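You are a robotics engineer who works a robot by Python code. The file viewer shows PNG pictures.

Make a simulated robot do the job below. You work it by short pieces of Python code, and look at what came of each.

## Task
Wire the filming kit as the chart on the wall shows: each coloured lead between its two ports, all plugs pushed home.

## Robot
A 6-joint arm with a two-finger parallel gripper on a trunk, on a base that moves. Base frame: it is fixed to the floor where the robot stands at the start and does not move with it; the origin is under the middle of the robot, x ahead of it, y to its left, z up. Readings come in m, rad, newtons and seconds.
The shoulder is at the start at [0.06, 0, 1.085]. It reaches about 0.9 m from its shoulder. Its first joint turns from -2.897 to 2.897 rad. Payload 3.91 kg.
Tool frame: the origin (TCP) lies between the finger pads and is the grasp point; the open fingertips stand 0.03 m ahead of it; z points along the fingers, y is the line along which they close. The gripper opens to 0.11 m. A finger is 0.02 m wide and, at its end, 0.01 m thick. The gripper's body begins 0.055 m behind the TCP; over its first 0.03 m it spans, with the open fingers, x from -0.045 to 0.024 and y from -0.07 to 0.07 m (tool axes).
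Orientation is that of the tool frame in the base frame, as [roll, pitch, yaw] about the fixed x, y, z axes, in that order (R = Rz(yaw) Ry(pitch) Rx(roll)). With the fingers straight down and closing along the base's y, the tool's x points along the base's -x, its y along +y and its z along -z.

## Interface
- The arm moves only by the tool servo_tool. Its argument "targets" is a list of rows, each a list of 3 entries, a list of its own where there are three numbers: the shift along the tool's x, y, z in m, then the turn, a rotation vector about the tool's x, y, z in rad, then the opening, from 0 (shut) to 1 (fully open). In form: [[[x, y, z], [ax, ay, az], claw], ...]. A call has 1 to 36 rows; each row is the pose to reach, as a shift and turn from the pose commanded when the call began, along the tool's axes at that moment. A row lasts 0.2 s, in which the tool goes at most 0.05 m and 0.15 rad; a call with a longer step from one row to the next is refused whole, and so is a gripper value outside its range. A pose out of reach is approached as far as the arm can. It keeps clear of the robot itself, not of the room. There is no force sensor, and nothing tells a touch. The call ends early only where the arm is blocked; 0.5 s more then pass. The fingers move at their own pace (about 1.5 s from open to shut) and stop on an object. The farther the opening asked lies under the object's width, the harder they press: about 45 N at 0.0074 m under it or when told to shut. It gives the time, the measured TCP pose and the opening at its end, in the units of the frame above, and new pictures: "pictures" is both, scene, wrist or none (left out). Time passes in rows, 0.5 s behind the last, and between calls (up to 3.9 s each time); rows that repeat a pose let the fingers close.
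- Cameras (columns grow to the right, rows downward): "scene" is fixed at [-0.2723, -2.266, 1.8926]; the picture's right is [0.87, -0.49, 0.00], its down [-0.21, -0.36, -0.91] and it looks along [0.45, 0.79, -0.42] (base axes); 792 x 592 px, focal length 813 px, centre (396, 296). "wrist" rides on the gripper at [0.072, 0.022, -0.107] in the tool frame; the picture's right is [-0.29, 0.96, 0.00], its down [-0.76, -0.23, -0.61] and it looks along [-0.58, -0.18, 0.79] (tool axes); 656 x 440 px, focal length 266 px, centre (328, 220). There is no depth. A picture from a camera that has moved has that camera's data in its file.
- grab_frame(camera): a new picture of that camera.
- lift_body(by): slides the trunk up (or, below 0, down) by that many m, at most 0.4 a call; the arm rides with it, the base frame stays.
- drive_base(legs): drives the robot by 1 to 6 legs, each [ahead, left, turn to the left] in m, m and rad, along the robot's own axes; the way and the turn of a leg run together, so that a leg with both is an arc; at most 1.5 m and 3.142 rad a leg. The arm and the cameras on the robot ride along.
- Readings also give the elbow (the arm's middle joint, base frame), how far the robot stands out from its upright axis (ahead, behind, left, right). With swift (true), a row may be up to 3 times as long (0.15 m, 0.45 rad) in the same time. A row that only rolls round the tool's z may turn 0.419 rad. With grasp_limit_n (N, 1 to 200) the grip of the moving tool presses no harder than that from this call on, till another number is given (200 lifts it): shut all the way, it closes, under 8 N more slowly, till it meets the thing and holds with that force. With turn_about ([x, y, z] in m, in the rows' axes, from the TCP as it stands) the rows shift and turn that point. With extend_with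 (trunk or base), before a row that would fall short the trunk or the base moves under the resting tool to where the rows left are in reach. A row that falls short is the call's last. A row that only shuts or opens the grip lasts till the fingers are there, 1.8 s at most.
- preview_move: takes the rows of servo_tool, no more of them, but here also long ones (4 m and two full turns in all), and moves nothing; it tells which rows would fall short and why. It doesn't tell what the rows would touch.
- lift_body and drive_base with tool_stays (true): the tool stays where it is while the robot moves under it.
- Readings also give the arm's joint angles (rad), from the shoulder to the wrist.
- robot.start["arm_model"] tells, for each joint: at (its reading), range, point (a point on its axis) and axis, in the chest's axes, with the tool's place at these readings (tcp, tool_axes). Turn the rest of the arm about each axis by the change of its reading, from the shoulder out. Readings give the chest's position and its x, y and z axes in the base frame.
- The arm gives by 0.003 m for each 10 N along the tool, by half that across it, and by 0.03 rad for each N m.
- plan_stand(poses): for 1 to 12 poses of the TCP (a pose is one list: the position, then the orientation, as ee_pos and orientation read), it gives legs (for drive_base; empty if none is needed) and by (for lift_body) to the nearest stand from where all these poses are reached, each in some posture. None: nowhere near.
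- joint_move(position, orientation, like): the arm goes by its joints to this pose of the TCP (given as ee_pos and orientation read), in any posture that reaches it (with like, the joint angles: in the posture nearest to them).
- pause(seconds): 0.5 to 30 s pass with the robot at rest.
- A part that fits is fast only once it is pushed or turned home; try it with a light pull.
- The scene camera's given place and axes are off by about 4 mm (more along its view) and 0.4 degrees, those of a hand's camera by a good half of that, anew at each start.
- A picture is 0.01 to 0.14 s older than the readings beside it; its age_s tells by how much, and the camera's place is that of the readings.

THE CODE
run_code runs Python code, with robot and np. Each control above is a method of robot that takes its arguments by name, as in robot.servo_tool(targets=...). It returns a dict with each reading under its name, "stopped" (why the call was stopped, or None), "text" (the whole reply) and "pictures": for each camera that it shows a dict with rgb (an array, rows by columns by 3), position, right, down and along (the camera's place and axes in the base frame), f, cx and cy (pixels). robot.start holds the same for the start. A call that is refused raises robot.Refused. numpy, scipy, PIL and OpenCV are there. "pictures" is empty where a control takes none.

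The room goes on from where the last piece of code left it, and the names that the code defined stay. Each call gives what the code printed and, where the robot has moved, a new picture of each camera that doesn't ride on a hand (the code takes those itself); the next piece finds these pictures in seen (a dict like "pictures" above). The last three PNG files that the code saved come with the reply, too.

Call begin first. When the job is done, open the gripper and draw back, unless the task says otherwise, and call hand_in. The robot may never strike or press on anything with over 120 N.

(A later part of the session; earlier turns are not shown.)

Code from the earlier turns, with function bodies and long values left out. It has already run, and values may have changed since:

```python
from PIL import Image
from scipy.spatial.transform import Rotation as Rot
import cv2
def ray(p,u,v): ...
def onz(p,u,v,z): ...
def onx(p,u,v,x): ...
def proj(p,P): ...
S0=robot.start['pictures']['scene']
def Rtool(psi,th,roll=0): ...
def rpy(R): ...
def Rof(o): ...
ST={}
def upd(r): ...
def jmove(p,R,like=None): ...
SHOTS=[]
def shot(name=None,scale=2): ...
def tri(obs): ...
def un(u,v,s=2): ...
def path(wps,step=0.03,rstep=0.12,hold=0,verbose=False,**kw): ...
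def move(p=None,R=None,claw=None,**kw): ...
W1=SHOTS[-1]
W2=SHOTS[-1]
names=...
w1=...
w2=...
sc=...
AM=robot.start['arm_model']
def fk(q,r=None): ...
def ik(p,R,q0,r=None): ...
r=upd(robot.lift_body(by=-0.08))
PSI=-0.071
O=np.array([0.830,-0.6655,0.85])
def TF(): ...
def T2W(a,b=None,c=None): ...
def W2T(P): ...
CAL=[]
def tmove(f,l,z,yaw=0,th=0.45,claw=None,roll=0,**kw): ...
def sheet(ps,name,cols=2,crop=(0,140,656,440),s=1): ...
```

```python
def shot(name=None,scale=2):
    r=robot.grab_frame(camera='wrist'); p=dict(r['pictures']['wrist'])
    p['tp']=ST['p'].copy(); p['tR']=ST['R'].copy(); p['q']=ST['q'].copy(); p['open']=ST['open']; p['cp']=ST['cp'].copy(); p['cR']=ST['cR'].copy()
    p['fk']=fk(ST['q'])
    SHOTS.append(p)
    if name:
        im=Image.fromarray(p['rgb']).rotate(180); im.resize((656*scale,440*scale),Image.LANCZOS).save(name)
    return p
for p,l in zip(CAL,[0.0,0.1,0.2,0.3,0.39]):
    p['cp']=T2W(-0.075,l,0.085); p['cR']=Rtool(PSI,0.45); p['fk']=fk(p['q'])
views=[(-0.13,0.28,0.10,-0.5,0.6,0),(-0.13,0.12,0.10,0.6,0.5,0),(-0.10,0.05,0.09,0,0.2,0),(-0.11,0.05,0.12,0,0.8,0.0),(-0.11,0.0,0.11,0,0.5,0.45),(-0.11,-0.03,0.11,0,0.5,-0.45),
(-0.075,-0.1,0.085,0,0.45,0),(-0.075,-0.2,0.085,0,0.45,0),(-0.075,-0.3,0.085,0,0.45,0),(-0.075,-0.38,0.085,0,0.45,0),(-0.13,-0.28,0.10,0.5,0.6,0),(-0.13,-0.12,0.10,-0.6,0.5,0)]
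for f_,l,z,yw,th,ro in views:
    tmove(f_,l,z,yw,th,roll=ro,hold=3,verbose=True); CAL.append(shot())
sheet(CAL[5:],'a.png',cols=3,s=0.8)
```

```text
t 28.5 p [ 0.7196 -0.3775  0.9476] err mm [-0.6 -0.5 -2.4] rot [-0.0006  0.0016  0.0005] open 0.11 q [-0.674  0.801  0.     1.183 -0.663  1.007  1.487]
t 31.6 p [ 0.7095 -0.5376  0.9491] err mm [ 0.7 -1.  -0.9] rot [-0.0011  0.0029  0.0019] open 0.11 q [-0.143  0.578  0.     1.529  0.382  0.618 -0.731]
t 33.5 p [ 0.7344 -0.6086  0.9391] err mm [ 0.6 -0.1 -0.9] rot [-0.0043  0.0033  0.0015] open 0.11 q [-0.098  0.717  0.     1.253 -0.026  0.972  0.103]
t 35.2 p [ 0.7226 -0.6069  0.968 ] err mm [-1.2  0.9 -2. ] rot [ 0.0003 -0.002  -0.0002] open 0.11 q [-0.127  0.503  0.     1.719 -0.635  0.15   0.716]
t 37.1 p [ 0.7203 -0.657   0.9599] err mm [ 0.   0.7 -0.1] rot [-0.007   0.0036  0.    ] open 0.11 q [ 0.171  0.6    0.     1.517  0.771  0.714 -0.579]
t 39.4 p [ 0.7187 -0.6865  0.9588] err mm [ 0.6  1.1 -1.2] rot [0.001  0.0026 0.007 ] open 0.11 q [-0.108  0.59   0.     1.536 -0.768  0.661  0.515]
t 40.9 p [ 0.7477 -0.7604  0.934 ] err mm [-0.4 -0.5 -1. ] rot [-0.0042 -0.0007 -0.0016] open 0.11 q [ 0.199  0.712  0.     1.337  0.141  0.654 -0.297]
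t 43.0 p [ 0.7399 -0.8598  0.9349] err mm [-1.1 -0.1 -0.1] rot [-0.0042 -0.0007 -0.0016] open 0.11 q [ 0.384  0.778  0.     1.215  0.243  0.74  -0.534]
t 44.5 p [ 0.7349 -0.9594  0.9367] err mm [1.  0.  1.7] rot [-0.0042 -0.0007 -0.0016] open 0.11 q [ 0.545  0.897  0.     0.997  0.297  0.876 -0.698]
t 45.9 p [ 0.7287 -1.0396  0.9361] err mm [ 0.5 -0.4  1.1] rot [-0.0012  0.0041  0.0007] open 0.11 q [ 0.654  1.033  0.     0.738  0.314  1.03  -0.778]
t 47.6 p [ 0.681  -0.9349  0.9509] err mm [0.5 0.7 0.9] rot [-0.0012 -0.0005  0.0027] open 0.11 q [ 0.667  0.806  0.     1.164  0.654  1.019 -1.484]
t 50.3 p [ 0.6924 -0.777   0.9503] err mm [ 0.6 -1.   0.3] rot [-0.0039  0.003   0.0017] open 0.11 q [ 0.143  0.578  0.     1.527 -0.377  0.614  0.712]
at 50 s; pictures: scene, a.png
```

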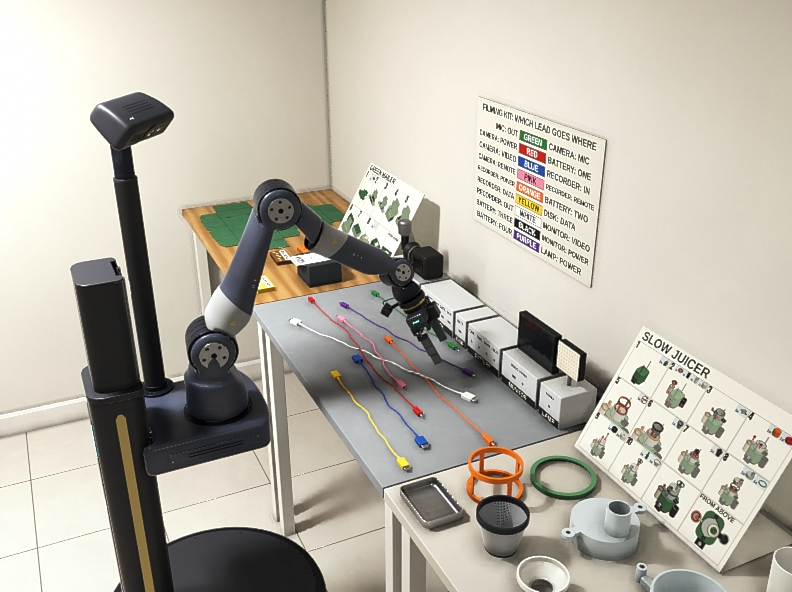

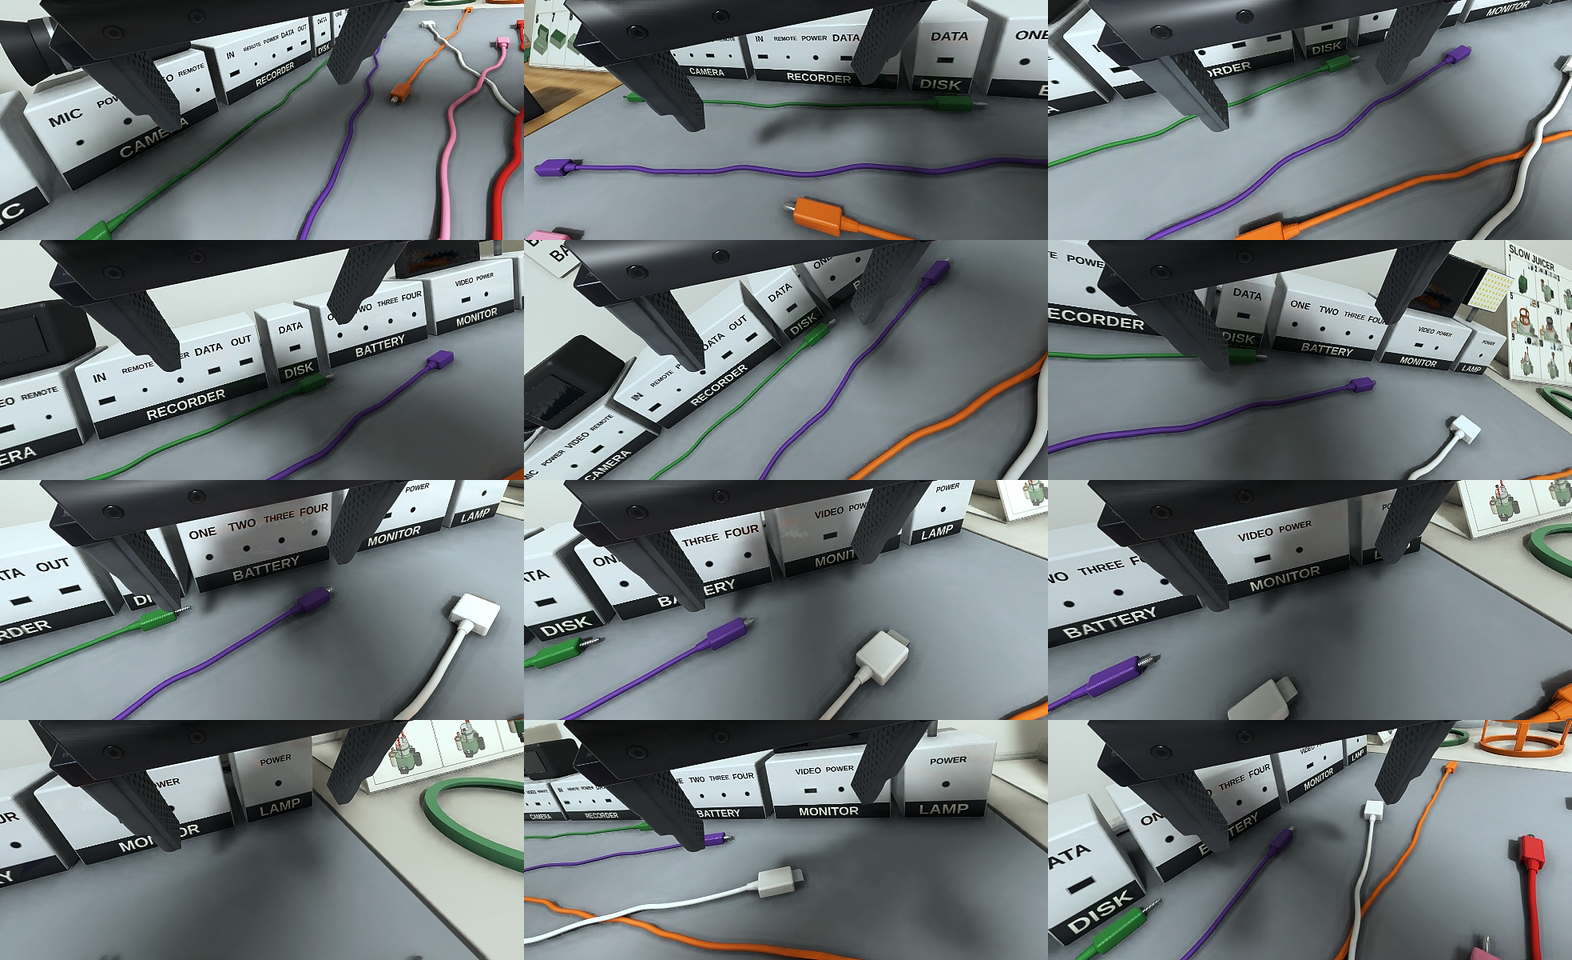

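```python
from scipy import ndimage as ndi
from scipy.optimize import least_squares
def onplane(p,u,v,P0,n):
    d=ray(p,u,v); return p['position']+d*((P0-p['position'])@n)/(d@n)
PORT={}
for n,a in zip(names,w1):
    P=onplane(W1,*un(*a),O,TF()[:,0]); t=W2T(P); PORT[n]=T2W(0,t[1],0.049)
def projN(p,P):
    d=P-p['position']; z=d@p['along']
    return np.stack([p['cx']+p['f']*(d@p['right'])/z,p['cy']+p['f']*(d@p['down'])/z],-1),z
def rect(p,P0,ex,ey,nx,ny,res,interp=cv2.INTER_CUBIC):
    X,Y=np.meshgrid((np.arange(nx)-(nx-1)/2)*res,(np.arange(ny)-(ny-1)/2)*res)
    P=P0+X[...,None]*ex+Y[...,None]*ey
    uv,z=projN(p,P); uv[z<=0.005]=-100
    return cv2.remap(p['rgb'],(uv[...,0]-0.5).astype(np.float32),(uv[...,1]-0.5).astype(np.float32),interp),P,uv
flat=lambda n: n in('CAM.VIDEO','REC.IN','REC.DATA','REC.OUT','DISK.DATA','MON.VIDEO')
def detport(p,n,P0=None,dbg=False,maxd=0.35):
    P0=PORT[n] if P0 is None else P0
    uv,z=projN(p,P0)
    if z<0.03 or not(8<uv[0]<648 and 8<uv[1]<300) or np.linalg.norm(P0-p['position'])>maxd: return None
    res=0.00025; nx,ny=(130,90)
    im,P,uvs=rect(p,P0,-TF()[:,1],np.array([0,0,-1.]),nx,ny,res)
    g=im.astype(float).mean(2)
    bg=np.percentile(g,70); lo=np.percentile(g,0.5)
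    if bg-lo<20: return None
    m=g<(bg+lo)/2
    lab,k=ndi.label(m); best=None
    for i in range(1,k+1):
        ys,xs=np.nonzero(lab==i)
        if xs.min()<2 or ys.min()<2 or xs.max()>nx-3 or ys.max()>ny-3: continue
        A=len(xs)*res*res*1e6; w=(np.ptp(xs)+1)*res*1e3; h=(np.ptp(ys)+1)*res*1e3
        ok=(12<w<20 and 4<h<9 and A>55) if flat(n) else (3<w<9 and 3<h<9 and A>8)
        if not ok: continue
        dd=np.hypot(xs.mean()-nx/2,ys.mean()-ny/2)
        if best is None or dd<best[0]: best=(dd,i,w,h,A)
    if best is None: return None
    mm=ndi.binary_dilation(lab==best[1],iterations=5)
    ring=ndi.binary_dilation(mm,iterations=3)&~mm
    b=np.median(g[ring])
    if np.percentile(g[ring],3)<(b+lo)/2+5: return None
    l0=np.median(g[ndi.binary_erosion(lab==best[1],iterations=2)]) 
    wt=np.clip(((b-g)/(b-l0)-0.2)/0.6,0,1)*mm
    C=(P*wt[...,None]).sum((0,1))/wt.sum()
    return dict(uv=proj(p,C),C=C,w=best[2],h=best[3],A=wt.sum()*res*res*1e6,im=im)
OBS=[]
for i,p in enumerate(CAL):
    s=''
    for n in names:
        d=detport(p,n)
        if d: OBS.append((i,n,d['uv'],d)); s+=' %s(%.1f,%.1f)'%(n,*((W2T(d['C'])-W2T(PORT[n]))[1:]*1000))
    print(i,s)
for n in names:
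    ds=[o[3] for o in OBS if o[1]==n]
    print(n,len(ds),np.median([[d['w'],d['h'],d['A']] for d in ds],0).round(2) if ds else None)
```

```text
0  REC.REMOTE(-3.2,2.8) REC.POWER(-1.9,2.5) REC.OUT(-0.9,1.8) DISK.DATA(0.8,1.4) BAT.ONE(1.7,0.9) BAT.THREE(13.0,4.2) BAT.FOUR(3.6,-0.1)
1  CAM.VIDEO(-2.6,2.5) CAM.REMOTE(-2.1,2.2) REC.POWER(0.7,1.2) REC.DATA(1.3,0.9) REC.OUT(1.0,0.6) BAT.TWO(1.9,-0.6) BAT.THREE(1.7,-0.9)
2  CAM.MIC(-0.9,2.7) CAM.POWER(-0.1,2.4) CAM.REMOTE(1.5,1.9) REC.IN(2.2,1.5) REC.REMOTE(3.3,1.3) REC.POWER(4.2,1.0) DISK.DATA(5.3,0.1)
3  MIC.OUT(4.3,2.7) CAM.POWER(5.5,1.9) CAM.VIDEO(6.4,1.5) CAM.REMOTE(6.5,1.3) REC.IN(6.7,0.8) REC.REMOTE(6.6,-0.6) REC.DATA(8.1,-0.1) REC.OUT(7.3,-0.5)
4  MIC.OUT(7.1,2.1) CAM.MIC(7.9,1.7) CAM.POWER(8.5,1.4) REC.REMOTE(10.3,0.1) REC.POWER(10.8,-0.2)
5  CAM.MIC(7.8,1.5) CAM.POWER(8.3,1.3) CAM.REMOTE(9.2,1.1) REC.REMOTE(10.1,0.8) REC.POWER(10.8,0.7)
6  CAM.VIDEO(-3.1,0.7) CAM.REMOTE(-3.1,0.5) REC.IN(-2.8,0.0) REC.REMOTE(-2.1,-0.3) REC.POWER(-1.5,-0.6) DISK.DATA(-1.0,-1.8) BAT.ONE(-1.3,-2.3)
7  REC.DATA(-1.3,2.4) REC.OUT(-0.8,2.1) DISK.DATA(0.8,1.5) BAT.ONE(1.6,0.9) BAT.TWO(-10.8,-3.9)
8  CAM.REMOTE(-1.7,-1.2) REC.IN(-1.5,-1.6) REC.REMOTE(-0.8,-1.8) REC.POWER(-0.2,-2.0) REC.DATA(-0.0,-2.2) REC.OUT(-0.6,-2.5) DISK.DATA(0.1,-2.9) BAT.ONE(-0.2,-3.3) BAT.TWO(-0.3,-3.5) BAT.THREE(-0.5,-3.7)
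9  REC.IN(-7.8,3.2) REC.REMOTE(-6.5,2.9) REC.POWER(-5.3,2.5) REC.DATA(-4.5,2.2) REC.OUT(-4.5,1.8) DISK.DATA(-3.3,1.3) BAT.ONE(-2.7,0.7) BAT.TWO(-2.5,0.4)
10  REC.POWER(-0.6,0.6) DISK.DATA(0.6,-0.3) BAT.ONE(0.9,-0.7) BAT.TWO(1.1,-0.9) BAT.THREE(1.1,-1.1) BAT.FOUR(2.2,-1.4)
11  REC.DATA(-4.2,0.4) REC.OUT(-4.1,0.2) BAT.ONE(-1.9,-0.5) BAT.TWO(-1.5,-0.6) BAT.THREE(-1.1,-0.8) BAT.FOUR(0.3,-1.1) MON.POWER(0.8,-1.7)
12  DISK.DATA(-5.9,0.9) BAT.ONE(-4.7,0.5) BAT.THREE(-3.7,-0.1) BAT.FOUR(-2.3,-0.4) MON.VIDEO(-2.2,-1.1) LAMP.POWER(-0.5,-2.2)
13  BAT.TWO(-7.4,0.6) BAT.THREE(-6.7,0.4) MON.VIDEO(-4.7,-0.6) MON.POWER(-3.5,-0.7) LAMP.POWER(-3.4,1.1)
14  BAT.FOUR(-6.2,1.1) LAMP.POWER(-2.0,-0.5)
15  BAT.TWO(-7.7,0.5) BAT.THREE(-7.3,0.3) BAT.FOUR(-5.7,-0.1) MON.VIDEO(-5.6,-0.7) MON.POWER(-4.9,-1.0) LAMP.POWER(-3.4,-1.8)
16  DISK.DATA(-1.3,-0.3) BAT.ONE(-0.7,-0.5) BAT.THREE(-0.1,-0.8) BAT.FOUR(1.1,-0.9) MON.VIDEO(0.6,-1.2)
MIC.OUT 2 [ 4.62  4.62 17.47]
CAM.MIC 3 [ 4.5   4.5  17.35]
CAM.POWER 4 [ 6.88  6.75 36.07]
CAM.VIDEO 3 [15.25  6.   92.73]
CAM.REMOTE 6 [ 4.75  4.5  17.66]
REC.IN 5 [15.    6.   88.78]
REC.REMOTE 8 [ 4.5  4.5 16.6]
REC.POWER 9 [ 6.75  6.75 34.64]
REC.DATA 6 [13.38  6.   77.77]
REC.OUT 7 [15.25  6.   91.06]
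DISK.DATA 9 [13.5   6.   79.56]
BAT.ONE 9 [ 7.    6.75 36.43]
BAT.TWO 8 [ 6.88  6.75 36.48]
BAT.THREE 9 [ 6.75  6.75 35.63]
BAT.FOUR 7 [ 6.75  6.75 36.23]
MON.VIDEO 4 [15.62  6.12 93.23]
MON.POWER 3 [ 6.75  6.75 36.25]
LAMP.POWER 4 [ 6.88  6.75 37.2 ]
at 50 s; pictures: none, as the robot has not moved
```

```python
# nominal camera in tool frame
p=CAL[0]
CT=np.mean([p['tR'].T@(p['position']-p['tp']) for p in CAL],0)
CR=Rot.from_matrix([p['tR'].T@np.c_[p['right'],p['down'],p['along']] for p in CAL]).mean().as_matrix()
print(CT,np.std([p['tR'].T@(p['position']-p['tp']) for p in CAL],0))
def camof(tp,tR,he,rgb=None):
    Rc=tR@CR@Rot.from_rotvec(he[3:6]).as_matrix()
    return dict(position=tp+tR@(CT+he[:3]),right=Rc[:,0],down=Rc[:,1],along=Rc[:,2],f=266.2*(1+(he[6] if len(he)>6 else 0)),cx=328.,cy=220.,rgb=rgb)
def readpose(p):
    Rc=np.c_[p['right'],p['down'],p['along']]; U,_,Vt=np.linalg.svd(Rc); Rc=U@Vt
    R=Rc@CR.T
    return p['position']-R@CT,R
def bundle(views,obs,src='read',sp=0.0008,sr=0.002,spx=0.15):
    N=len(views)
    base=[readpose(p) if src=='read' else ((p['cp'],p['cR']) if src=='cmd' else p['fk']) for p in views]
    def unpack(x): return x[:7],x[7:7+54].reshape(18,3),x[61:].reshape(N,6)
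    def res(x):
        he,P,D=unpack(x); out=[]
        cams=[camof(b[0]+d[:3],Rot.from_rotvec(d[3:]).as_matrix()@b[1],he) for b,d in zip(base,D)]
        for i,n,uv,_ in obs: out.append((proj(cams[i],P[names.index(n)])-uv)/spx)
        out.append((D/np.array([sp]*3+[sr]*3)).ravel()); out.append(he/np.array([0.002]*3+[0.004]*3+[0.002]))
        return np.concatenate(out)
    x0=np.r_[np.zeros(7),np.array([PORT[n] for n in names]).ravel(),np.zeros(6*N)]
    s=least_squares(res,x0,loss='soft_l1',f_scale=2,x_scale=1e-3,max_nfev=60)
    he,P,D=unpack(s.x); rr=s.fun[:2*len(obs)].reshape(-1,2)*spx
    cov=np.linalg.inv(s.jac.T@s.jac)
    return he,P,D,rr,s.cost,np.sqrt(np.diag(cov))
OBS=[o for o in OBS if not((o[0],o[1]) in [(0,'BAT.THREE'),(7,'BAT.TWO'),(13,'LAMP.POWER'),(3,'REC.REMOTE')])]
for src in ['read','cmd','fk']:
    he,P,D,rr,c,sd=bundle(CAL,OBS,src)
    print(src,'cost',round(c,1),'he',(he*1000).round(2),'sd',(sd[:7]*1000).round(2),'rms',rr.std(0).round(3),'D std',(D.std(0)*1000).round(2))
    if src=='read': B=(he,P,D,rr)
he,P,D,rr=B
for n,x in zip(names,P): print(n,(W2T(x)*1000).round(1))
print((D*1000).round(1))
print([(o[0],o[1],e.round(2)) for o,e in zip(OBS,rr) if np.abs(e).max()>0.4])
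```

```text
[ 0.07236583  0.02211995 -0.10718796] [0.00081966 0.00111047 0.00055646]
read cost 16.8 he [-0.59 -0.64  3.63  2.52 -2.14 -3.78  0.01] sd [0.86 0.75 1.05 1.68 1.37 1.13 1.74] rms [0.04  0.015] D std [0.43 0.46 0.52 0.53 0.42 0.71]
cmd cost 18.7 he [-1.08 -0.04  4.46  0.37 -4.11 -1.71 -0.14] sd [0.86 0.75 1.07 1.75 1.4  1.12 1.76] rms [0.044 0.016] D std [0.48 0.36 0.3  1.13 0.22 1.13]
fk cost 20.8 he [-1.45 -0.9   4.6   3.27  0.52 -4.11  0.52] sd [0.89 0.74 1.12 1.72 1.37 1.13 1.76] rms [0.037 0.015] D std [0.5  0.61 0.55 0.74 0.46 0.6 ]
MIC.OUT [ 10.2 443.2  43. ]
CAM.MIC [ 10.5 381.4  42.6]
CAM.POWER [ 10.4 343.4  42.5]
CAM.VIDEO [ 10.3 305.3  42.4]
CAM.REMOTE [  9.9 267.2  42.4]
REC.IN [  9.4 212.1  42.5]
REC.REMOTE [  9.  173.9  42.6]
REC.POWER [  8.7 135.9  42.6]
REC.DATA [ 8.3 97.9 42.6]
REC.OUT [ 7.9 59.9 42.7]
DISK.DATA [ 7.5 -2.1 42.7]
BAT.ONE [  6.8 -64.   42.8]
BAT.TWO [   6.6 -101.9   42.8]
BAT.THREE [   6.2 -139.9   42.9]
BAT.FOUR [   5.8 -177.8   42.9]
MON.VIDEO [   5.1 -267.6   43. ]
MON.POWER [   4.7 -305.3   43.1]
LAMP.POWER [   3.4 -413.8   43.4]
[[-0.7 -1.  -0.6 -1.   0.5 -0.3]
 [ 0.5  0.1 -0.4  0.2  0.1  1. ]
 [-0.3  0.4 -0.1  0.9  0.1  0.6]
 [ 0.4 -0.5 -0.2 -0.7  0.1  0.4]
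 [-0.   0.5  0.1 -0.3 -0.   0.1]
 [-0.5 -0.7 -0.1  0.3  0.2 -1.1]
 [ 0.7  0.1  0.3 -0.1 -0.5  0.5]
 [-0.7  0.7  0.9  0.1 -0.4  0.3]
 [ 0.3  0.4  1.  -0.6 -0.7  0.6]
 [-0.6  0.4 -0.4 -0.3  0.6  0.7]
 [ 0.2  0.1 -0.4 -0.2  0.3  0.3]
 [ 0.1 -0.6  0.5  0.8 -0.4 -1.8]
 [ 0.2 -0.2  0.1 -0.8 -0.1 -0.7]
 [ 0.2  0.5  0.  -0.  -0.  -0.4]
 [-0.2 -0.2 -0.6 -0.   0.3 -0.4]
 [-0.3  0.  -0.7 -0.3  0.6  0.5]
 [ 0.6  0.   0.8  0.7 -0.9 -0.3]]
[]
at 50 s; pictures: none, as the robot has not moved
```

```python
CT=np.array([0.0721,0.0221,-0.1071])
def meanpose(p,bias=None):
    a=readpose(p); L=[a,(p['tp'],p['tR'])]
    pos=np.mean([x[0] for x in L],0); R=Rot.from_matrix([x[1] for x in L]).mean().as_matrix()
    if bias is not None:
        pos=0.5*pos+0.5*(p['cp']+bias[0]); R=Rot.from_matrix([R,Rot.from_rotvec(bias[1]).as_matrix()@p['cR']]).mean(weights=[0.65,0.35]).as_matrix()
    return pos,R
dp=np.array([meanpose(p)[0]-p['cp'] for p in CAL]); dr=np.array([Rot.from_matrix(meanpose(p)[1]@p['cR'].T).as_rotvec() for p in CAL])
print(dp.mean(0)*1000,dp.std(0)*1000,dr.mean(0)*1000,dr.std(0)*1000)
BIAS=(dp.mean(0),dr.mean(0))
for p in CAL: p['fk']=meanpose(p,BIAS)
he,P,D,rr,c,sd=bundle(CAL,OBS,'fk',sp=0.0004,sr=0.001,spx=0.06)
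print('cost',round(c,1),'he',(he*1000).round(2),'sd',(sd[:7]*1000).round(2),'rms',rr.std(0).round(3),'D std',(D.std(0)*1000).round(2))
HE=he.copy()
for n,x in zip(names,P): PORT[n]=x; print(n,(W2T(x)*1000).round(1))
A=np.polyfit(P[:,1],P[:,0],1); PSI=-np.arctan(A[0]); print(PSI)
O=np.array([np.polyval(A,PORT['DISK.DATA'][1]),PORT['DISK.DATA'][1],0.85])
print(O,[ (W2T(x)*1000).round(1) for x in P])
CC=[camof(p['fk'][0]+d[:3],Rot.from_rotvec(d[3:]).as_matrix()@p['fk'][1],HE,p['rgb']) for p,d in zip(CAL,D)]
ims=[]
for i,n in [(0,'DISK.DATA'),(11,'BAT.TWO'),(3,'CAM.VIDEO'),(13,'MON.VIDEO'),(1,'REC.DATA'),(4,'MIC.OUT')]:
    im,_,_=rect(CC[i],PORT[n],-TF()[:,1],np.array([0,0,-1.]),400,560,0.0002)
    im=im.copy()
    for dz in [40,45,50]: cv2.line(im,(0,280+dz*5),(60,280+dz*5),(255,0,0),1); cv2.line(im,(340,280+dz*5),(400,280+dz*5),(255,0,0),1)
    ims.append(im)
Image.fromarray(np.vstack([np.hstack(ims[:3]),np.hstack(ims[3:])])).save('a.png')
```

```text
[-0.32649397  0.08508532 -0.57696917] [0.87732951 0.57679136 1.07797519] [-2.97945352  2.34783385  0.21695677] [1.76475573 1.86935645 1.89204384]
cost 35.4 he [-0.8  -0.5   5.14  2.44 -2.65 -1.91 -0.96] sd [0.48 0.43 0.59 0.96 0.73 0.58 1.38] rms [0.038 0.013] D std [0.24 0.16 0.18 0.56 0.16 0.63]
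MIC.OUT [ 11.9 443.1  42.3]
CAM.MIC [ 11.6 381.2  42.1]
CAM.POWER [ 11.4 343.3  42. ]
CAM.VIDEO [ 11.3 305.3  41.8]
CAM.REMOTE [ 10.9 267.2  41.8]
REC.IN [ 10.4 212.2  41.7]
REC.REMOTE [ 10.  174.2  41.7]
REC.POWER [  9.7 136.2  41.7]
REC.DATA [ 9.4 98.2 41.6]
REC.OUT [ 9.  60.2 41.6]
DISK.DATA [ 8.6 -1.8 41.4]
BAT.ONE [  7.8 -63.9  41.4]
BAT.TWO [   7.6 -101.9   41.4]
BAT.THREE [   7.2 -139.9   41.4]
BAT.FOUR [   6.7 -177.9   41.4]
MON.VIDEO [   5.9 -267.9   41.3]
MON.POWER [   5.4 -305.7   41.4]
LAMP.POWER [   4.  -414.4   41.4]
-0.0801969119162634
[ 0.83817914 -0.66794239  0.85      ] [array([ -0.5, 445. ,  42.3]), array([-2.000e-01,  3.831e+02,  4.210e+01]), array([-1.000e-01,  3.452e+02,  4.200e+01]), array([2.000e-01, 3.072e+02, 4.180e+01]), array([1.000e-01, 2.691e+02, 4.180e+01]), array([1.000e-01, 2.141e+02, 4.170e+01]), array([1.00e-01, 1.76e+02, 4.17e+01]), array([1.000e-01, 1.381e+02, 4.170e+01]), array([  0.1, 100. ,  41.6]), array([ 0.1, 62. , 41.6]), array([ 0.3,  0. , 41.4]), array([  0.1, -62. ,  41.4]), array([   0.2, -100. ,   41.4]), array([ 1.00e-01, -1.38e+02,  4.14e+01]), array([   0. , -176. ,   41.4]), array([   0. , -266. ,   41.3]), array([-1.000e-01, -3.038e+02,  4.140e+01]), array([  -0.5, -412.5,   41.4])]
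at 50 s; pictures: a.png
```

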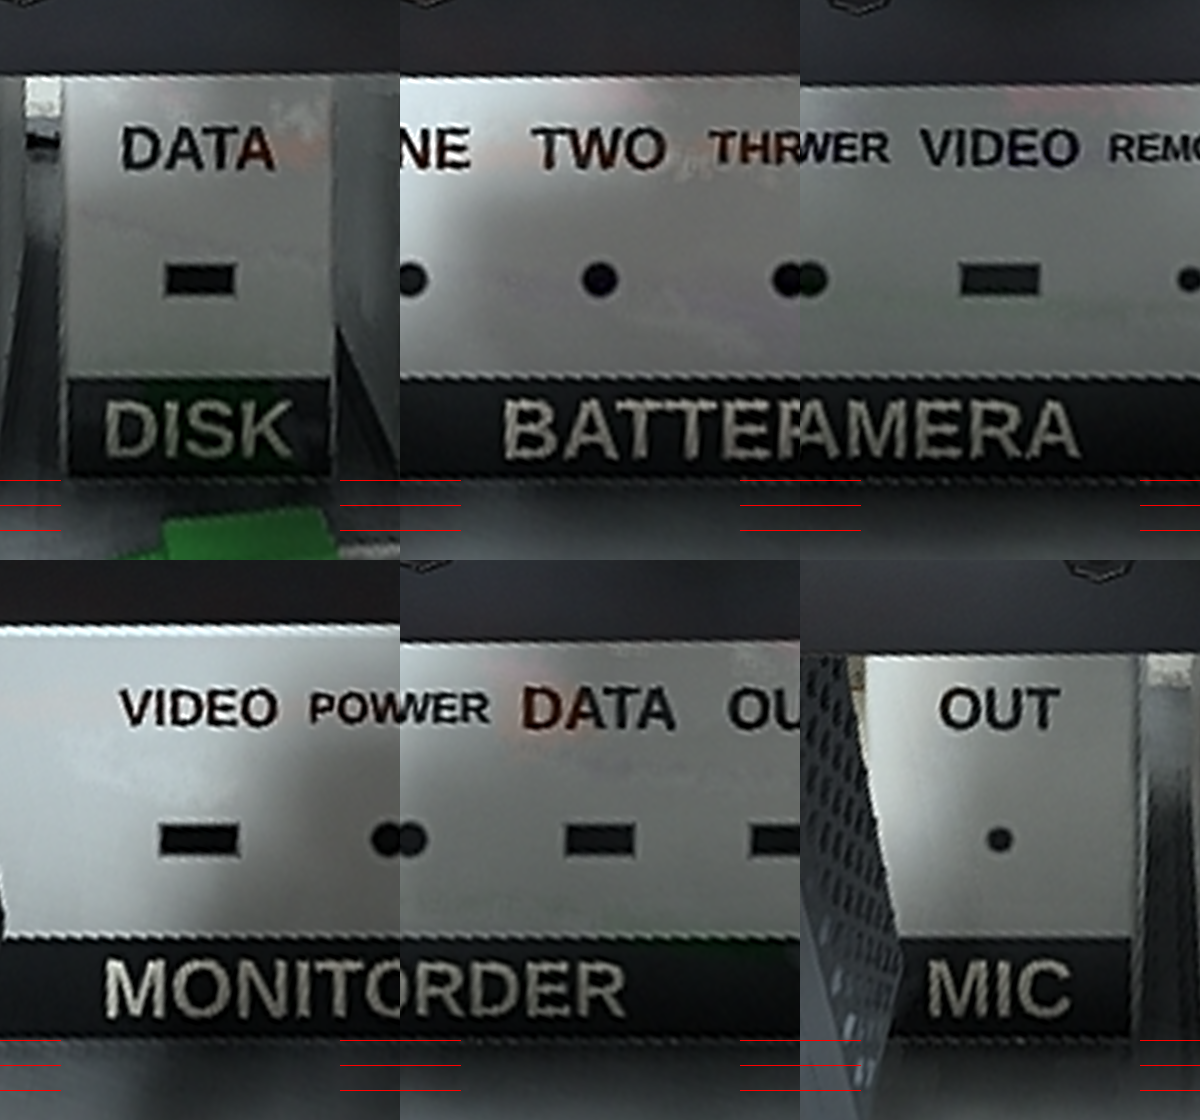

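```python
O[2]=0.8516
def cam(p):
    tp,tR=meanpose(p,BIAS); c=camof(tp,tR,HE,p['rgb']); c['tp']=tp; c['tR']=tR; c['open']=p['open']; return c
def gmask(c):
    # pixels not hidden by the gripper (coarse)
    m=np.full((440,656),255,np.uint8)
    poly=np.array([un(*x) for x in [(0,0),(0,260),(90,300),(110,400),(180,455),(270,500),(390,610),(440,620),(465,605),(460,530),(385,408),(855,315),(810,440),(845,500),(880,495),(945,420),(1025,295),(1065,275),(1160,120),(1235,0)]],np.int32)
    cv2.fillPoly(m,[poly],0); return m
GM=gmask(None)
def ortho(cams,f0,f1,l0,l1,res=0.0007,z=0.004):
    nx=int((l1-l0)/res); ny=int((f1-f0)/res)
    P0=T2W((f0+f1)/2,(l0+l1)/2,z); best=np.full((ny,nx),-1e9); out=np.zeros((ny,nx,3),np.uint8)
    for c in cams:
        im,P,uv=rect(c,P0,-TF()[:,1],-TF()[:,0],nx,ny,res)
        ok=cv2.remap(GM,uv[...,0].astype(np.float32),uv[...,1].astype(np.float32),cv2.INTER_NEAREST)>0
        ok&=(uv[...,0]>2)&(uv[...,0]<654)&(uv[...,1]>2)
        sc=np.where(ok,-np.linalg.norm(P-c['position'],axis=-1),-1e9)
        m=sc>best; out[m]=im[m]; best[m]=sc[m]
    for l in np.arange(np.ceil(l0*20)/20,l1,0.05):
        x=int((l1-l)/res); cv2.line(out,(x,0),(x,8),(255,255,0),1); cv2.putText(out,'%d'%round(l*1000),(x-14,20),0,0.4,(255,255,0),1)
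    for f_ in np.arange(np.ceil(f0*20)/20,f1,0.05):
        y=int((f1-f_)/res); cv2.line(out,(0,y),(8,y),(255,255,0),1); cv2.putText(out,'%d'%round(f_*1000),(10,y+4),0,0.4,(255,255,0),1)
    return out
TOP=[]
for f_,l in [(-0.15,-0.3),(-0.15,0),(-0.15,0.3),(-0.32,0.3),(-0.32,0),(-0.32,-0.3)]:
    tmove(f_,l,0.19,0,0.1,hold=2,step=0.04); TOP.append(cam(shot()))
Image.fromarray(ortho(TOP,-0.47,0.03,-0.5,0.52)).save('a.png')
```

```text
at 64 s; pictures: scene, a.png
```

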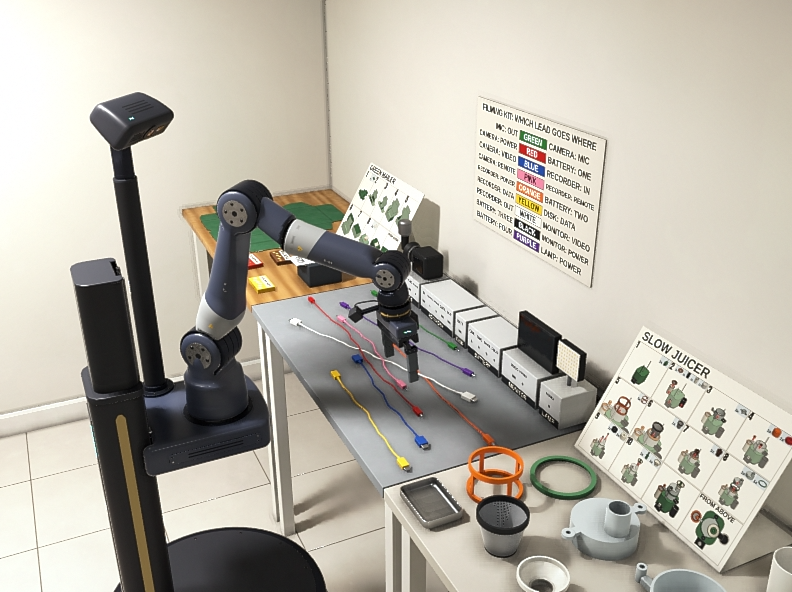

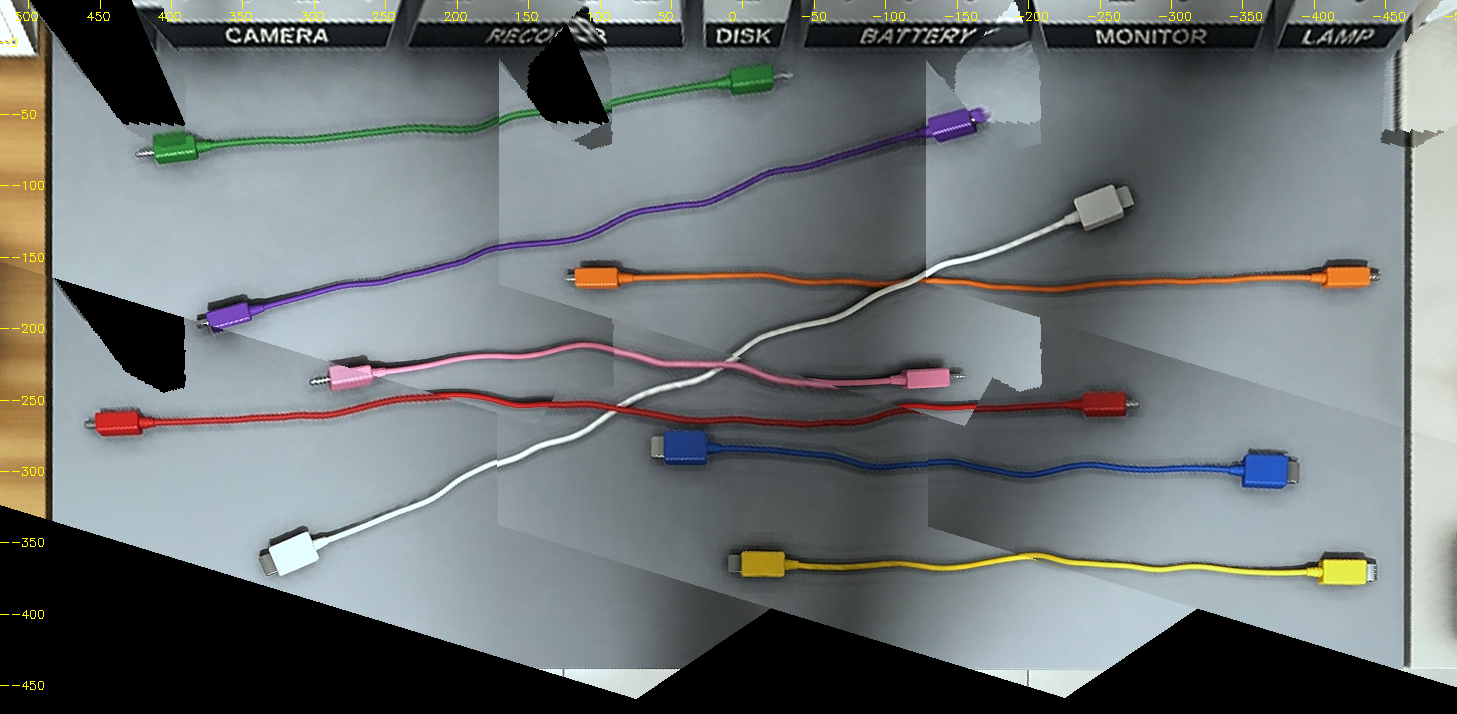

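```python
tmove(-0.25,0.0,0.19,0,0.3,step=0.04)
FING=[]
for cl in [1.0,0.6,0.3,0.0]:
    move(claw=cl,hold=2); p=shot(); FING.append(p); print(ST['open'])
CI=camof(np.zeros(3),np.eye(3),HE); CI0=camof(np.zeros(3),np.eye(3),np.zeros(7))
ims=[]
for p in FING:
    im=cv2.resize(p['rgb'],None,fx=4,fy=4,interpolation=cv2.INTER_CUBIC)
    im=(255*(im/255.)**0.6).astype(np.uint8)
    for C,col in [(CI,(255,0,0)),(CI0,(0,255,0))]:
        for s in [1,-1]:
            for x in [0.01,-0.01]:
                u=proj(C,[x,s*p['open']/2,0.03])*4; cv2.circle(im,(int(u[0]),int(u[1])),3,col,-1)
    ims.append(im[4*110:4*270,4*180:4*500][::-1,::-1])
Image.fromarray(np.vstack(ims[:2])).save('a.png'); Image.fromarray(np.vstack(ims[2:])).save('b.png')
for a in [(100,260),(1130,110),(100,290),(1150,125),(0,165),(1225,0)]:
    print(a,onx(CI,*un(*a),0.024).round(4))
```

```text
0.11
0.0661
0.0332
0.0
(100, 260) [ 0.024   0.0524 -0.0773]
(1130, 110) [ 0.024  -0.0485 -0.0771]
(100, 290) [ 0.024   0.0542 -0.0749]
(1150, 125) [ 0.024  -0.0533 -0.075 ]
(0, 165) [ 0.024   0.053  -0.0847]
(1225, 0) [ 0.024  -0.0517 -0.0867]
at 71 s; pictures: scene, a.png, b.png
```

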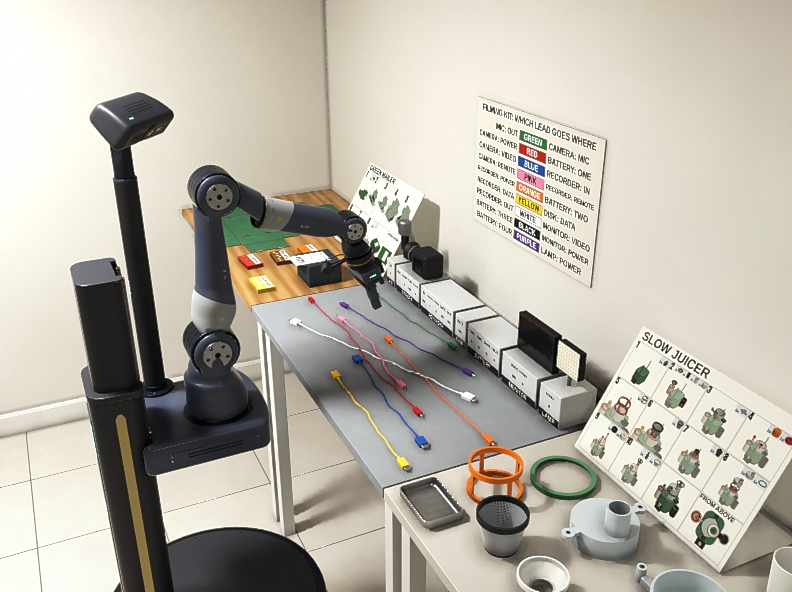

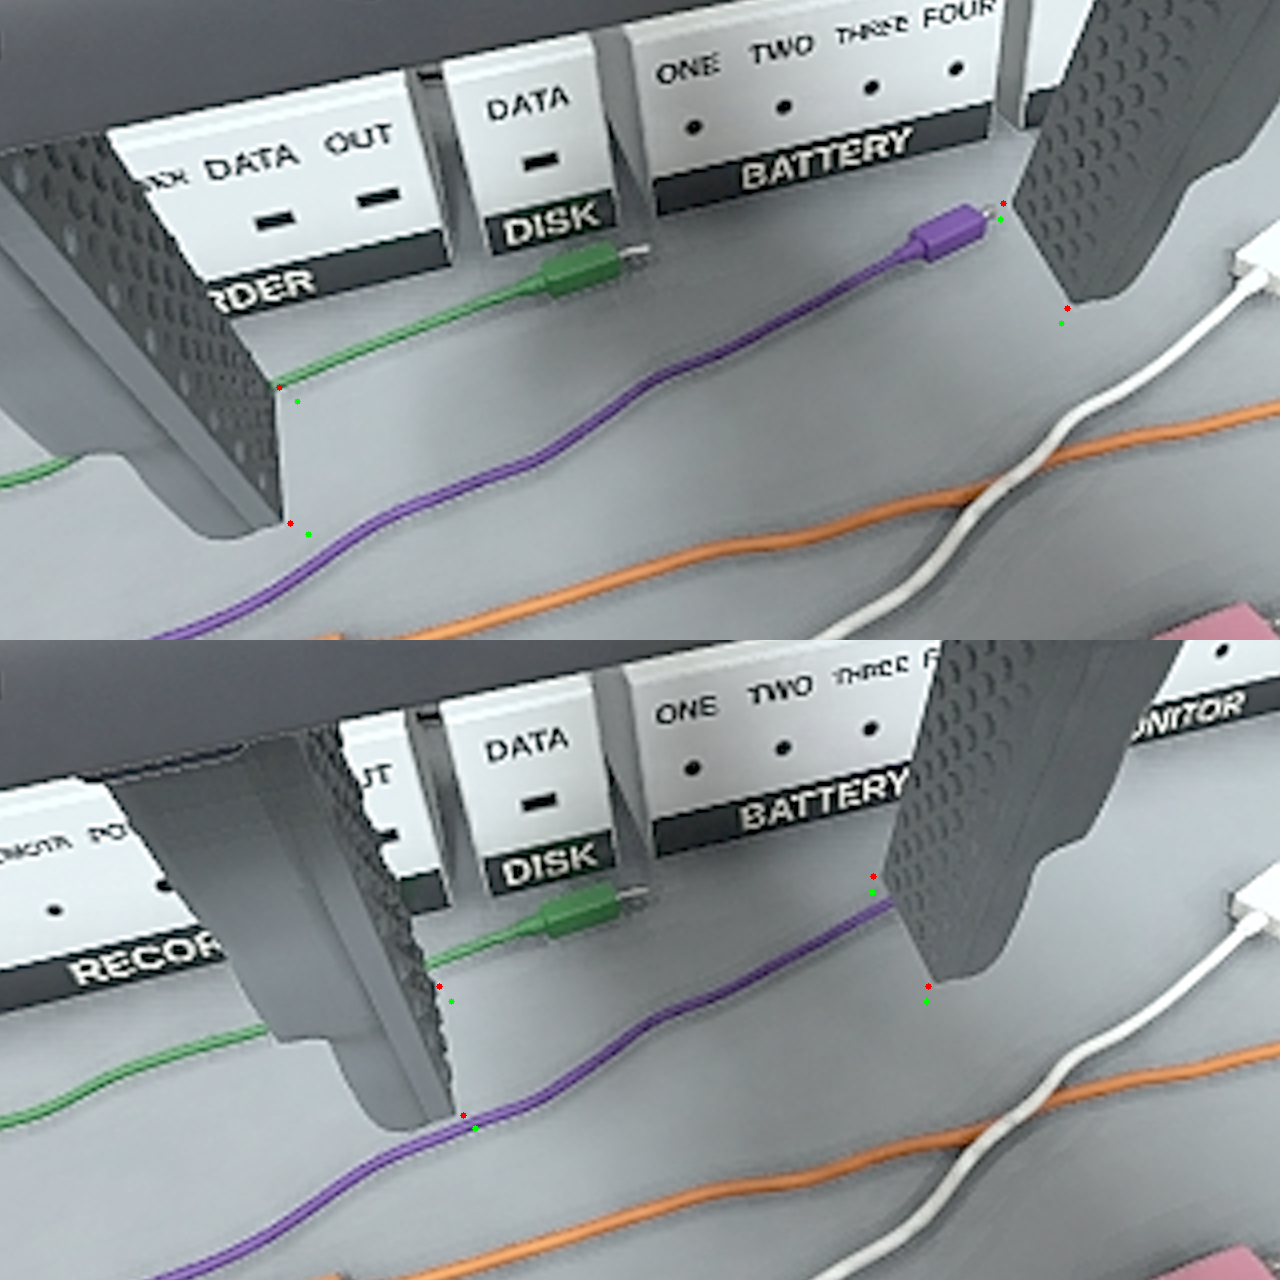

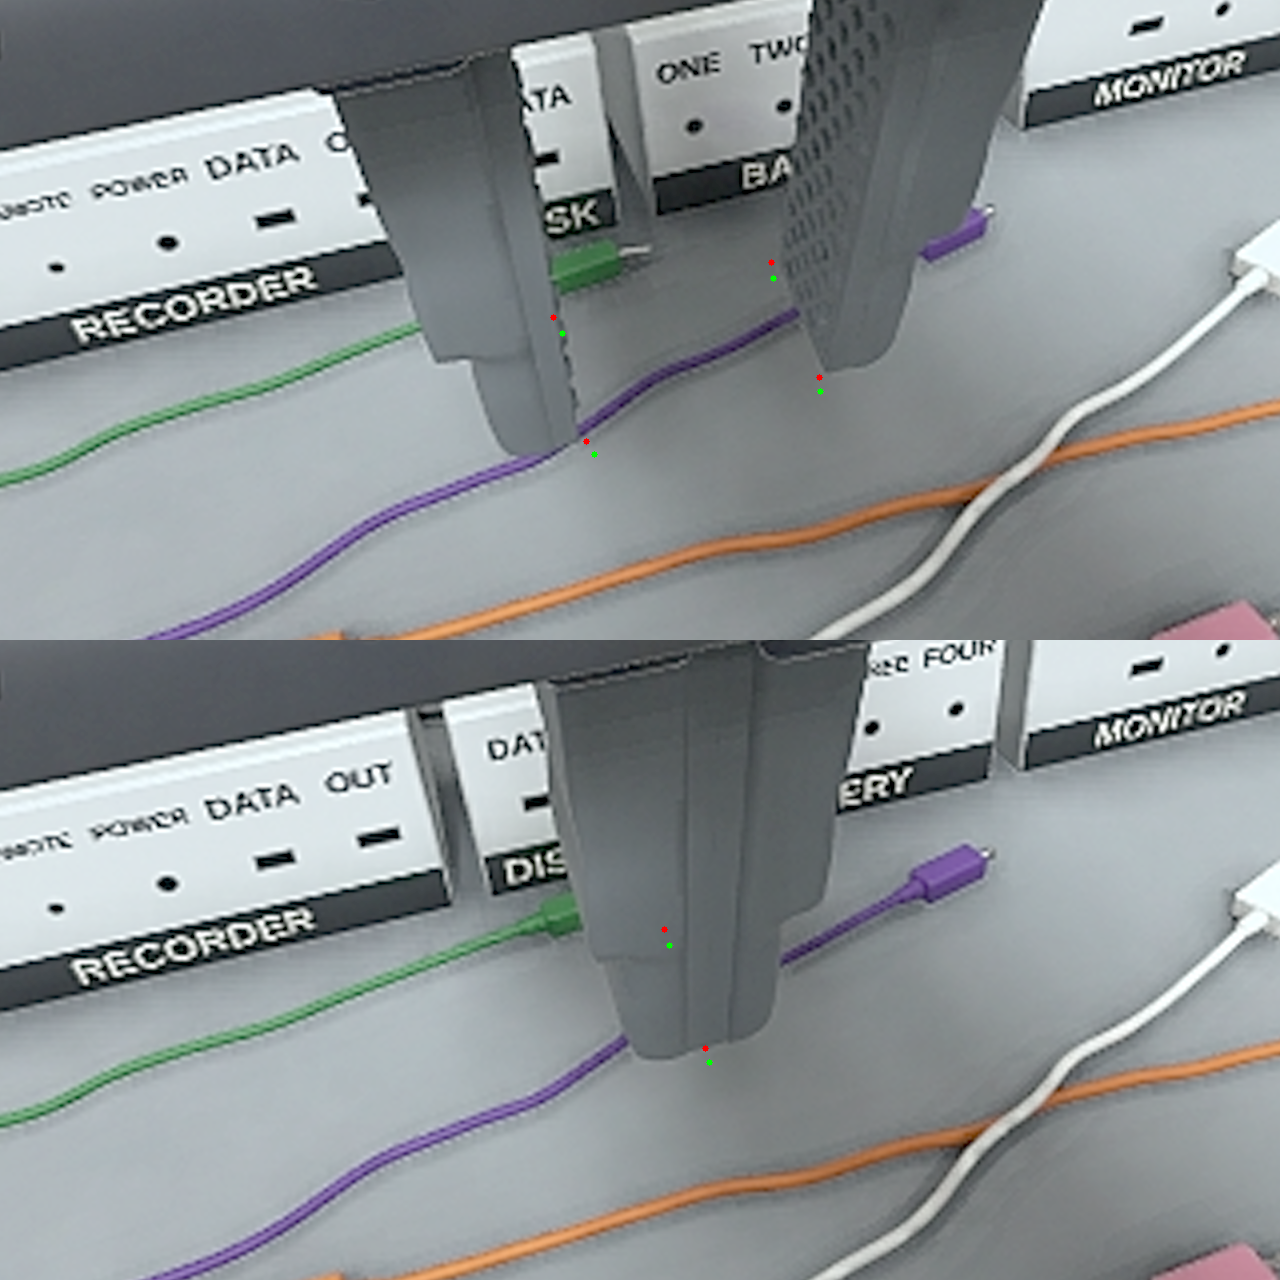

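```python
ZP=0.040
FRES=0.0004; FL0,FL1,FZ0,FZ1=-0.48,0.50,-0.004,0.092
def facerect(c,l0=FL0,l1=FL1):
    nx=int(round((l1-l0)/FRES)); ny=int(round((FZ1-FZ0)/FRES))
    return rect(c,T2W(0,(l0+l1)/2,(FZ0+FZ1)/2),-TF()[:,1],np.array([0,0,-1.]),nx,ny,FRES)
acc=[];ws=[]
for c in CC:
    im,P,uv=facerect(c)
    ok=cv2.remap(GM,uv[...,0].astype(np.float32),uv[...,1].astype(np.float32),cv2.INTER_NEAREST)>0
    ok&=(uv[...,0]>2)&(uv[...,0]<654)&(uv[...,1]>2)
    d=P-c['position']; dist=np.linalg.norm(d,axis=-1); zc=d@c['along']
    dens=(np.abs(d@TF()[:,0])/zc**3)
    acc.append(im); ws.append(np.where(ok,dens,0)*(dist<0.36))
acc=np.array(acc,float); ws=np.array(ws)
w=(ws/(ws.max(0)+1e-9))**3
ws_s=np.array([ndi.gaussian_filter(x,3)*(x>0) for x in w])
REF=(acc*ws_s[...,None]).sum(0)/(ws_s.sum(0)[...,None]+1e-9)
R8=REF.astype(np.uint8)
Image.fromarray(np.vstack([R8[:,:1225],R8[:,1225:2450]])).save('a.png')
c=CC[8]
im,_,_=rect(c,T2W(0,0.0,0.07),-TF()[:,1],np.array([0,0,-1.]),1400,300,0.0005)
im=im.copy()
for z in [0.08,0.09,0.1]:
    y=int(150-(z-0.07)/0.0005); 
    for x in range(0,1400,100): cv2.line(im,(x,y),(x+15,y),(255,0,0),1)
Image.fromarray(im).save('b.png')
```

```text
at 71 s; pictures: a.png, b.png
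```

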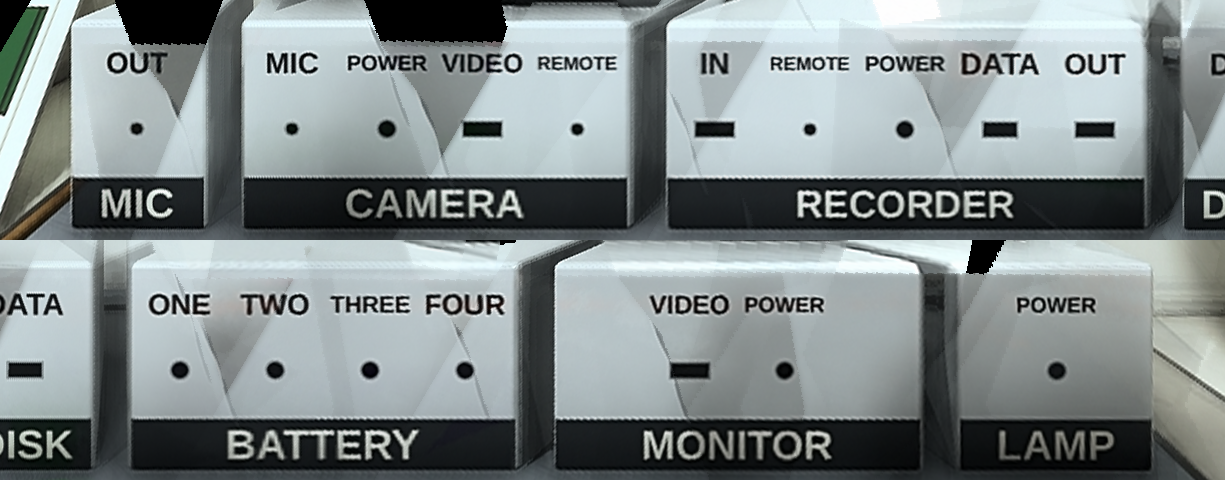

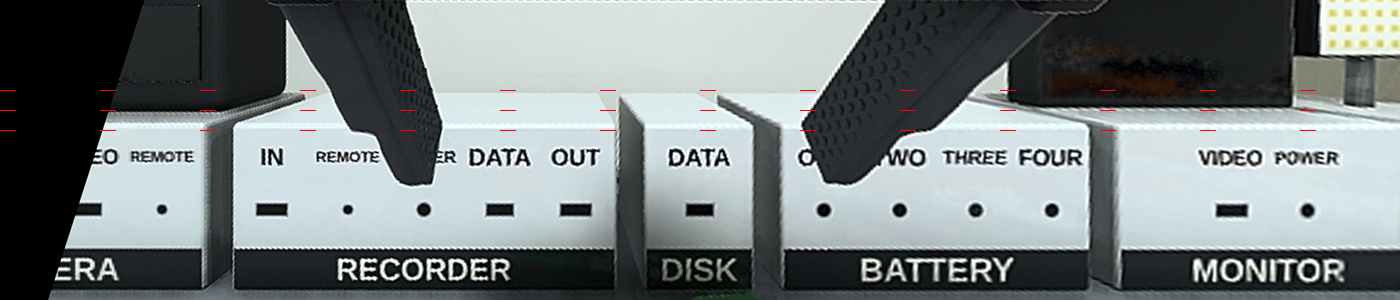

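```python
TH=0.35
def hp(g): 
    g=np.log(g.astype(np.float32)+25); return cv2.GaussianBlur(g,(0,0),1.0)-cv2.GaussianBlur(g,(0,0),6)
REFG=hp(REF.mean(2))
FEAT=[]
for n in names:
    l=W2T(PORT[n])[1]; FEAT.append((l,0.040,0.022 if flat(n) else 0.014,0.013))
    FEAT.append((l+0.007,0.066,0.016,0.013)); FEAT.append((l-0.007,0.066,0.016,0.013))
for a,b in [(0.452,0.438),(0.356,0.296),(0.176,0.100),(0.009,-0.009),(-0.084,-0.152),(-0.254,-0.317),(-0.397,-0.428)]:
    for l in np.linspace(a,b,max(2,int((a-b)/0.012)+1)): FEAT.append((l,0.011,0.016,0.016))
for l in [0.419,0.402,0.249,0.232,0.043,0.026,-0.026,-0.043,-0.195,-0.212,-0.357,-0.374,-0.450]: pass
def localize(c,sp=0.001,sr=0.002,srch=0.004,verbose=False,maxd=0.33):
    tp0,tR0=c['tp'],c['tR']; cc=c; x=np.zeros(6); n_used=0
    for it in range(2):
        im,P,uv=facerect(cc); G=hp(im.mean(2)); obs=[]; s=int(srch/FRES) if it==0 else 4
        for l,z,w,h in FEAT:
            Pw=T2W(0,l,z); u,zc=projN(cc,Pw)
            if zc<0.03 or not(12<u[0]<644 and 12<u[1]<330) or np.linalg.norm(Pw-cc['position'])>maxd: continue
            d=Pw-cc['position']
            if d@TF()[:,0]/np.linalg.norm(d)<0.3: continue
            cx=int(round((FL1-l)/FRES-0.5)); cy=int(round((FZ1-z)/FRES-0.5)); a=int(w/FRES/2); b=int(h/FRES/2)
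            if cy-b-s<0 or cy+b+s+1>G.shape[0] or cx-a-s<0 or cx+a+s+1>G.shape[1]: continue
            T=REFG[cy-b:cy+b+1,cx-a:cx+a+1]; S=G[cy-b-s:cy+b+s+1,cx-a-s:cx+a+s+1]
            if T.std()<0.03: continue
            M=cv2.matchTemplate(S,T,cv2.TM_CCOEFF_NORMED); j,i=np.unravel_index(M.argmax(),M.shape)
            if M.max()<0.85 or i in(0,2*s) or j in(0,2*s): continue
            dx=0.5*(M[j,i-1]-M[j,i+1])/(M[j,i-1]-2*M[j,i]+M[j,i+1]); dy=0.5*(M[j-1,i]-M[j+1,i])/(M[j-1,i]-2*M[j,i]+M[j+1,i])
            P0=P[cy,cx]; P1=P0-TF()[:,1]*(i-s+dx)*FRES-np.array([0,0,1.])*(j-s+dy)*FRES
            obs.append((P0,proj(cc,P1)))
        if len(obs)<3: break
        Ps=np.array([o[0] for o in obs]); U=np.array([o[1] for o in obs])
        mk=lambda x: camof(tp0+x[:3],Rot.from_rotvec(x[3:]).as_matrix()@tR0,HE,c['rgb'])
        f=lambda x: np.r_[((projN(mk(x),Ps)[0]-U)/0.15).ravel(),x/np.array([sp]*3+[sr]*3)]
        s_=least_squares(f,x,loss='soft_l1',f_scale=1.5,x_scale=1e-3); x=s_.x; cc=mk(x); n_used=len(obs); rms=(s_.fun[:-6]*0.15).std()
    cc=dict(cc); cc['tp']=tp0+x[:3]; cc['tR']=Rot.from_rotvec(x[3:]).as_matrix()@tR0; cc['n']=n_used; cc['open']=c.get('open')
    if verbose: print('loc n',n_used,'shift',(TF().T@x[:3]*1000).round(2),'rot',(TF().T@x[3:]*1000).round(1),'rms',round(rms,2) if n_used else None)
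    return cc
for p in CAL[:3]+CAL[11:14]+FING: localize(cam(p),verbose=True)
def resync():
    global BIAS
    ST['cp']=ST['p'].copy(); ST['cR']=ST['R'].copy(); p=shot()
    ST['cp'],ST['cR']=meanpose(p); BIAS=(np.zeros(3),np.zeros(3))
def base_to(l,f=-0.70):
    r=ST['r']; c=np.array(r['chest position']); C=np.array(r['chest axes']).T
    d=C.T@(T2W(f,l,0)-c); hd=np.arctan2(C[1,0],C[0,0])
    r=upd(robot.drive_base(legs=[[float(d[0]),float(d[1]),0]])); resync()
    print('base',W2T(r['chest position']).round(4),r['stopped'],'tcp',W2T(ST['p']).round(4))
print(W2T(ST['r']['chest position']))
move(claw=0.4)
base_to(-0.13)
```

```text
loc n 26 shift [ 0.17 -0.05  0.18] rot [-0.7  0.6  0.1] rms 0.1
loc n 31 shift [-0.29 -0.21  0.01] rot [-0.4  0.  -0.1] rms 0.1
loc n 30 shift [-0.68  0.06 -0.08] rot [-0.3 -0.3  0.3] rms 0.11
loc n 34 shift [-0.01 -0.5  -0.08] rot [ 0.9 -0.8 -0.2] rms 0.11
loc n 26 shift [-0.27 -0.43  0.37] rot [ 0.4 -0.9  0.5] rms 0.09
loc n 23 shift [0.2  0.01 0.16] rot [ 0.6  0.1 -0.1] rms 0.08
loc n 0 shift [0. 0. 0.] rot [0. 0. 0.] rms None
loc n 0 shift [0. 0. 0.] rot [0. 0. 0.] rms None
loc n 0 shift [0. 0. 0.] rot [0. 0. 0.] rms None
loc n 0 shift [0. 0. 0.] rot [0. 0. 0.] rms None
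[-0.72258546 -0.00144929  0.1528    ]
base [-0.6986 -0.1307  0.1551] None tcp [-0.2267 -0.1293  0.1899]
at 74 s; pictures: scene
```

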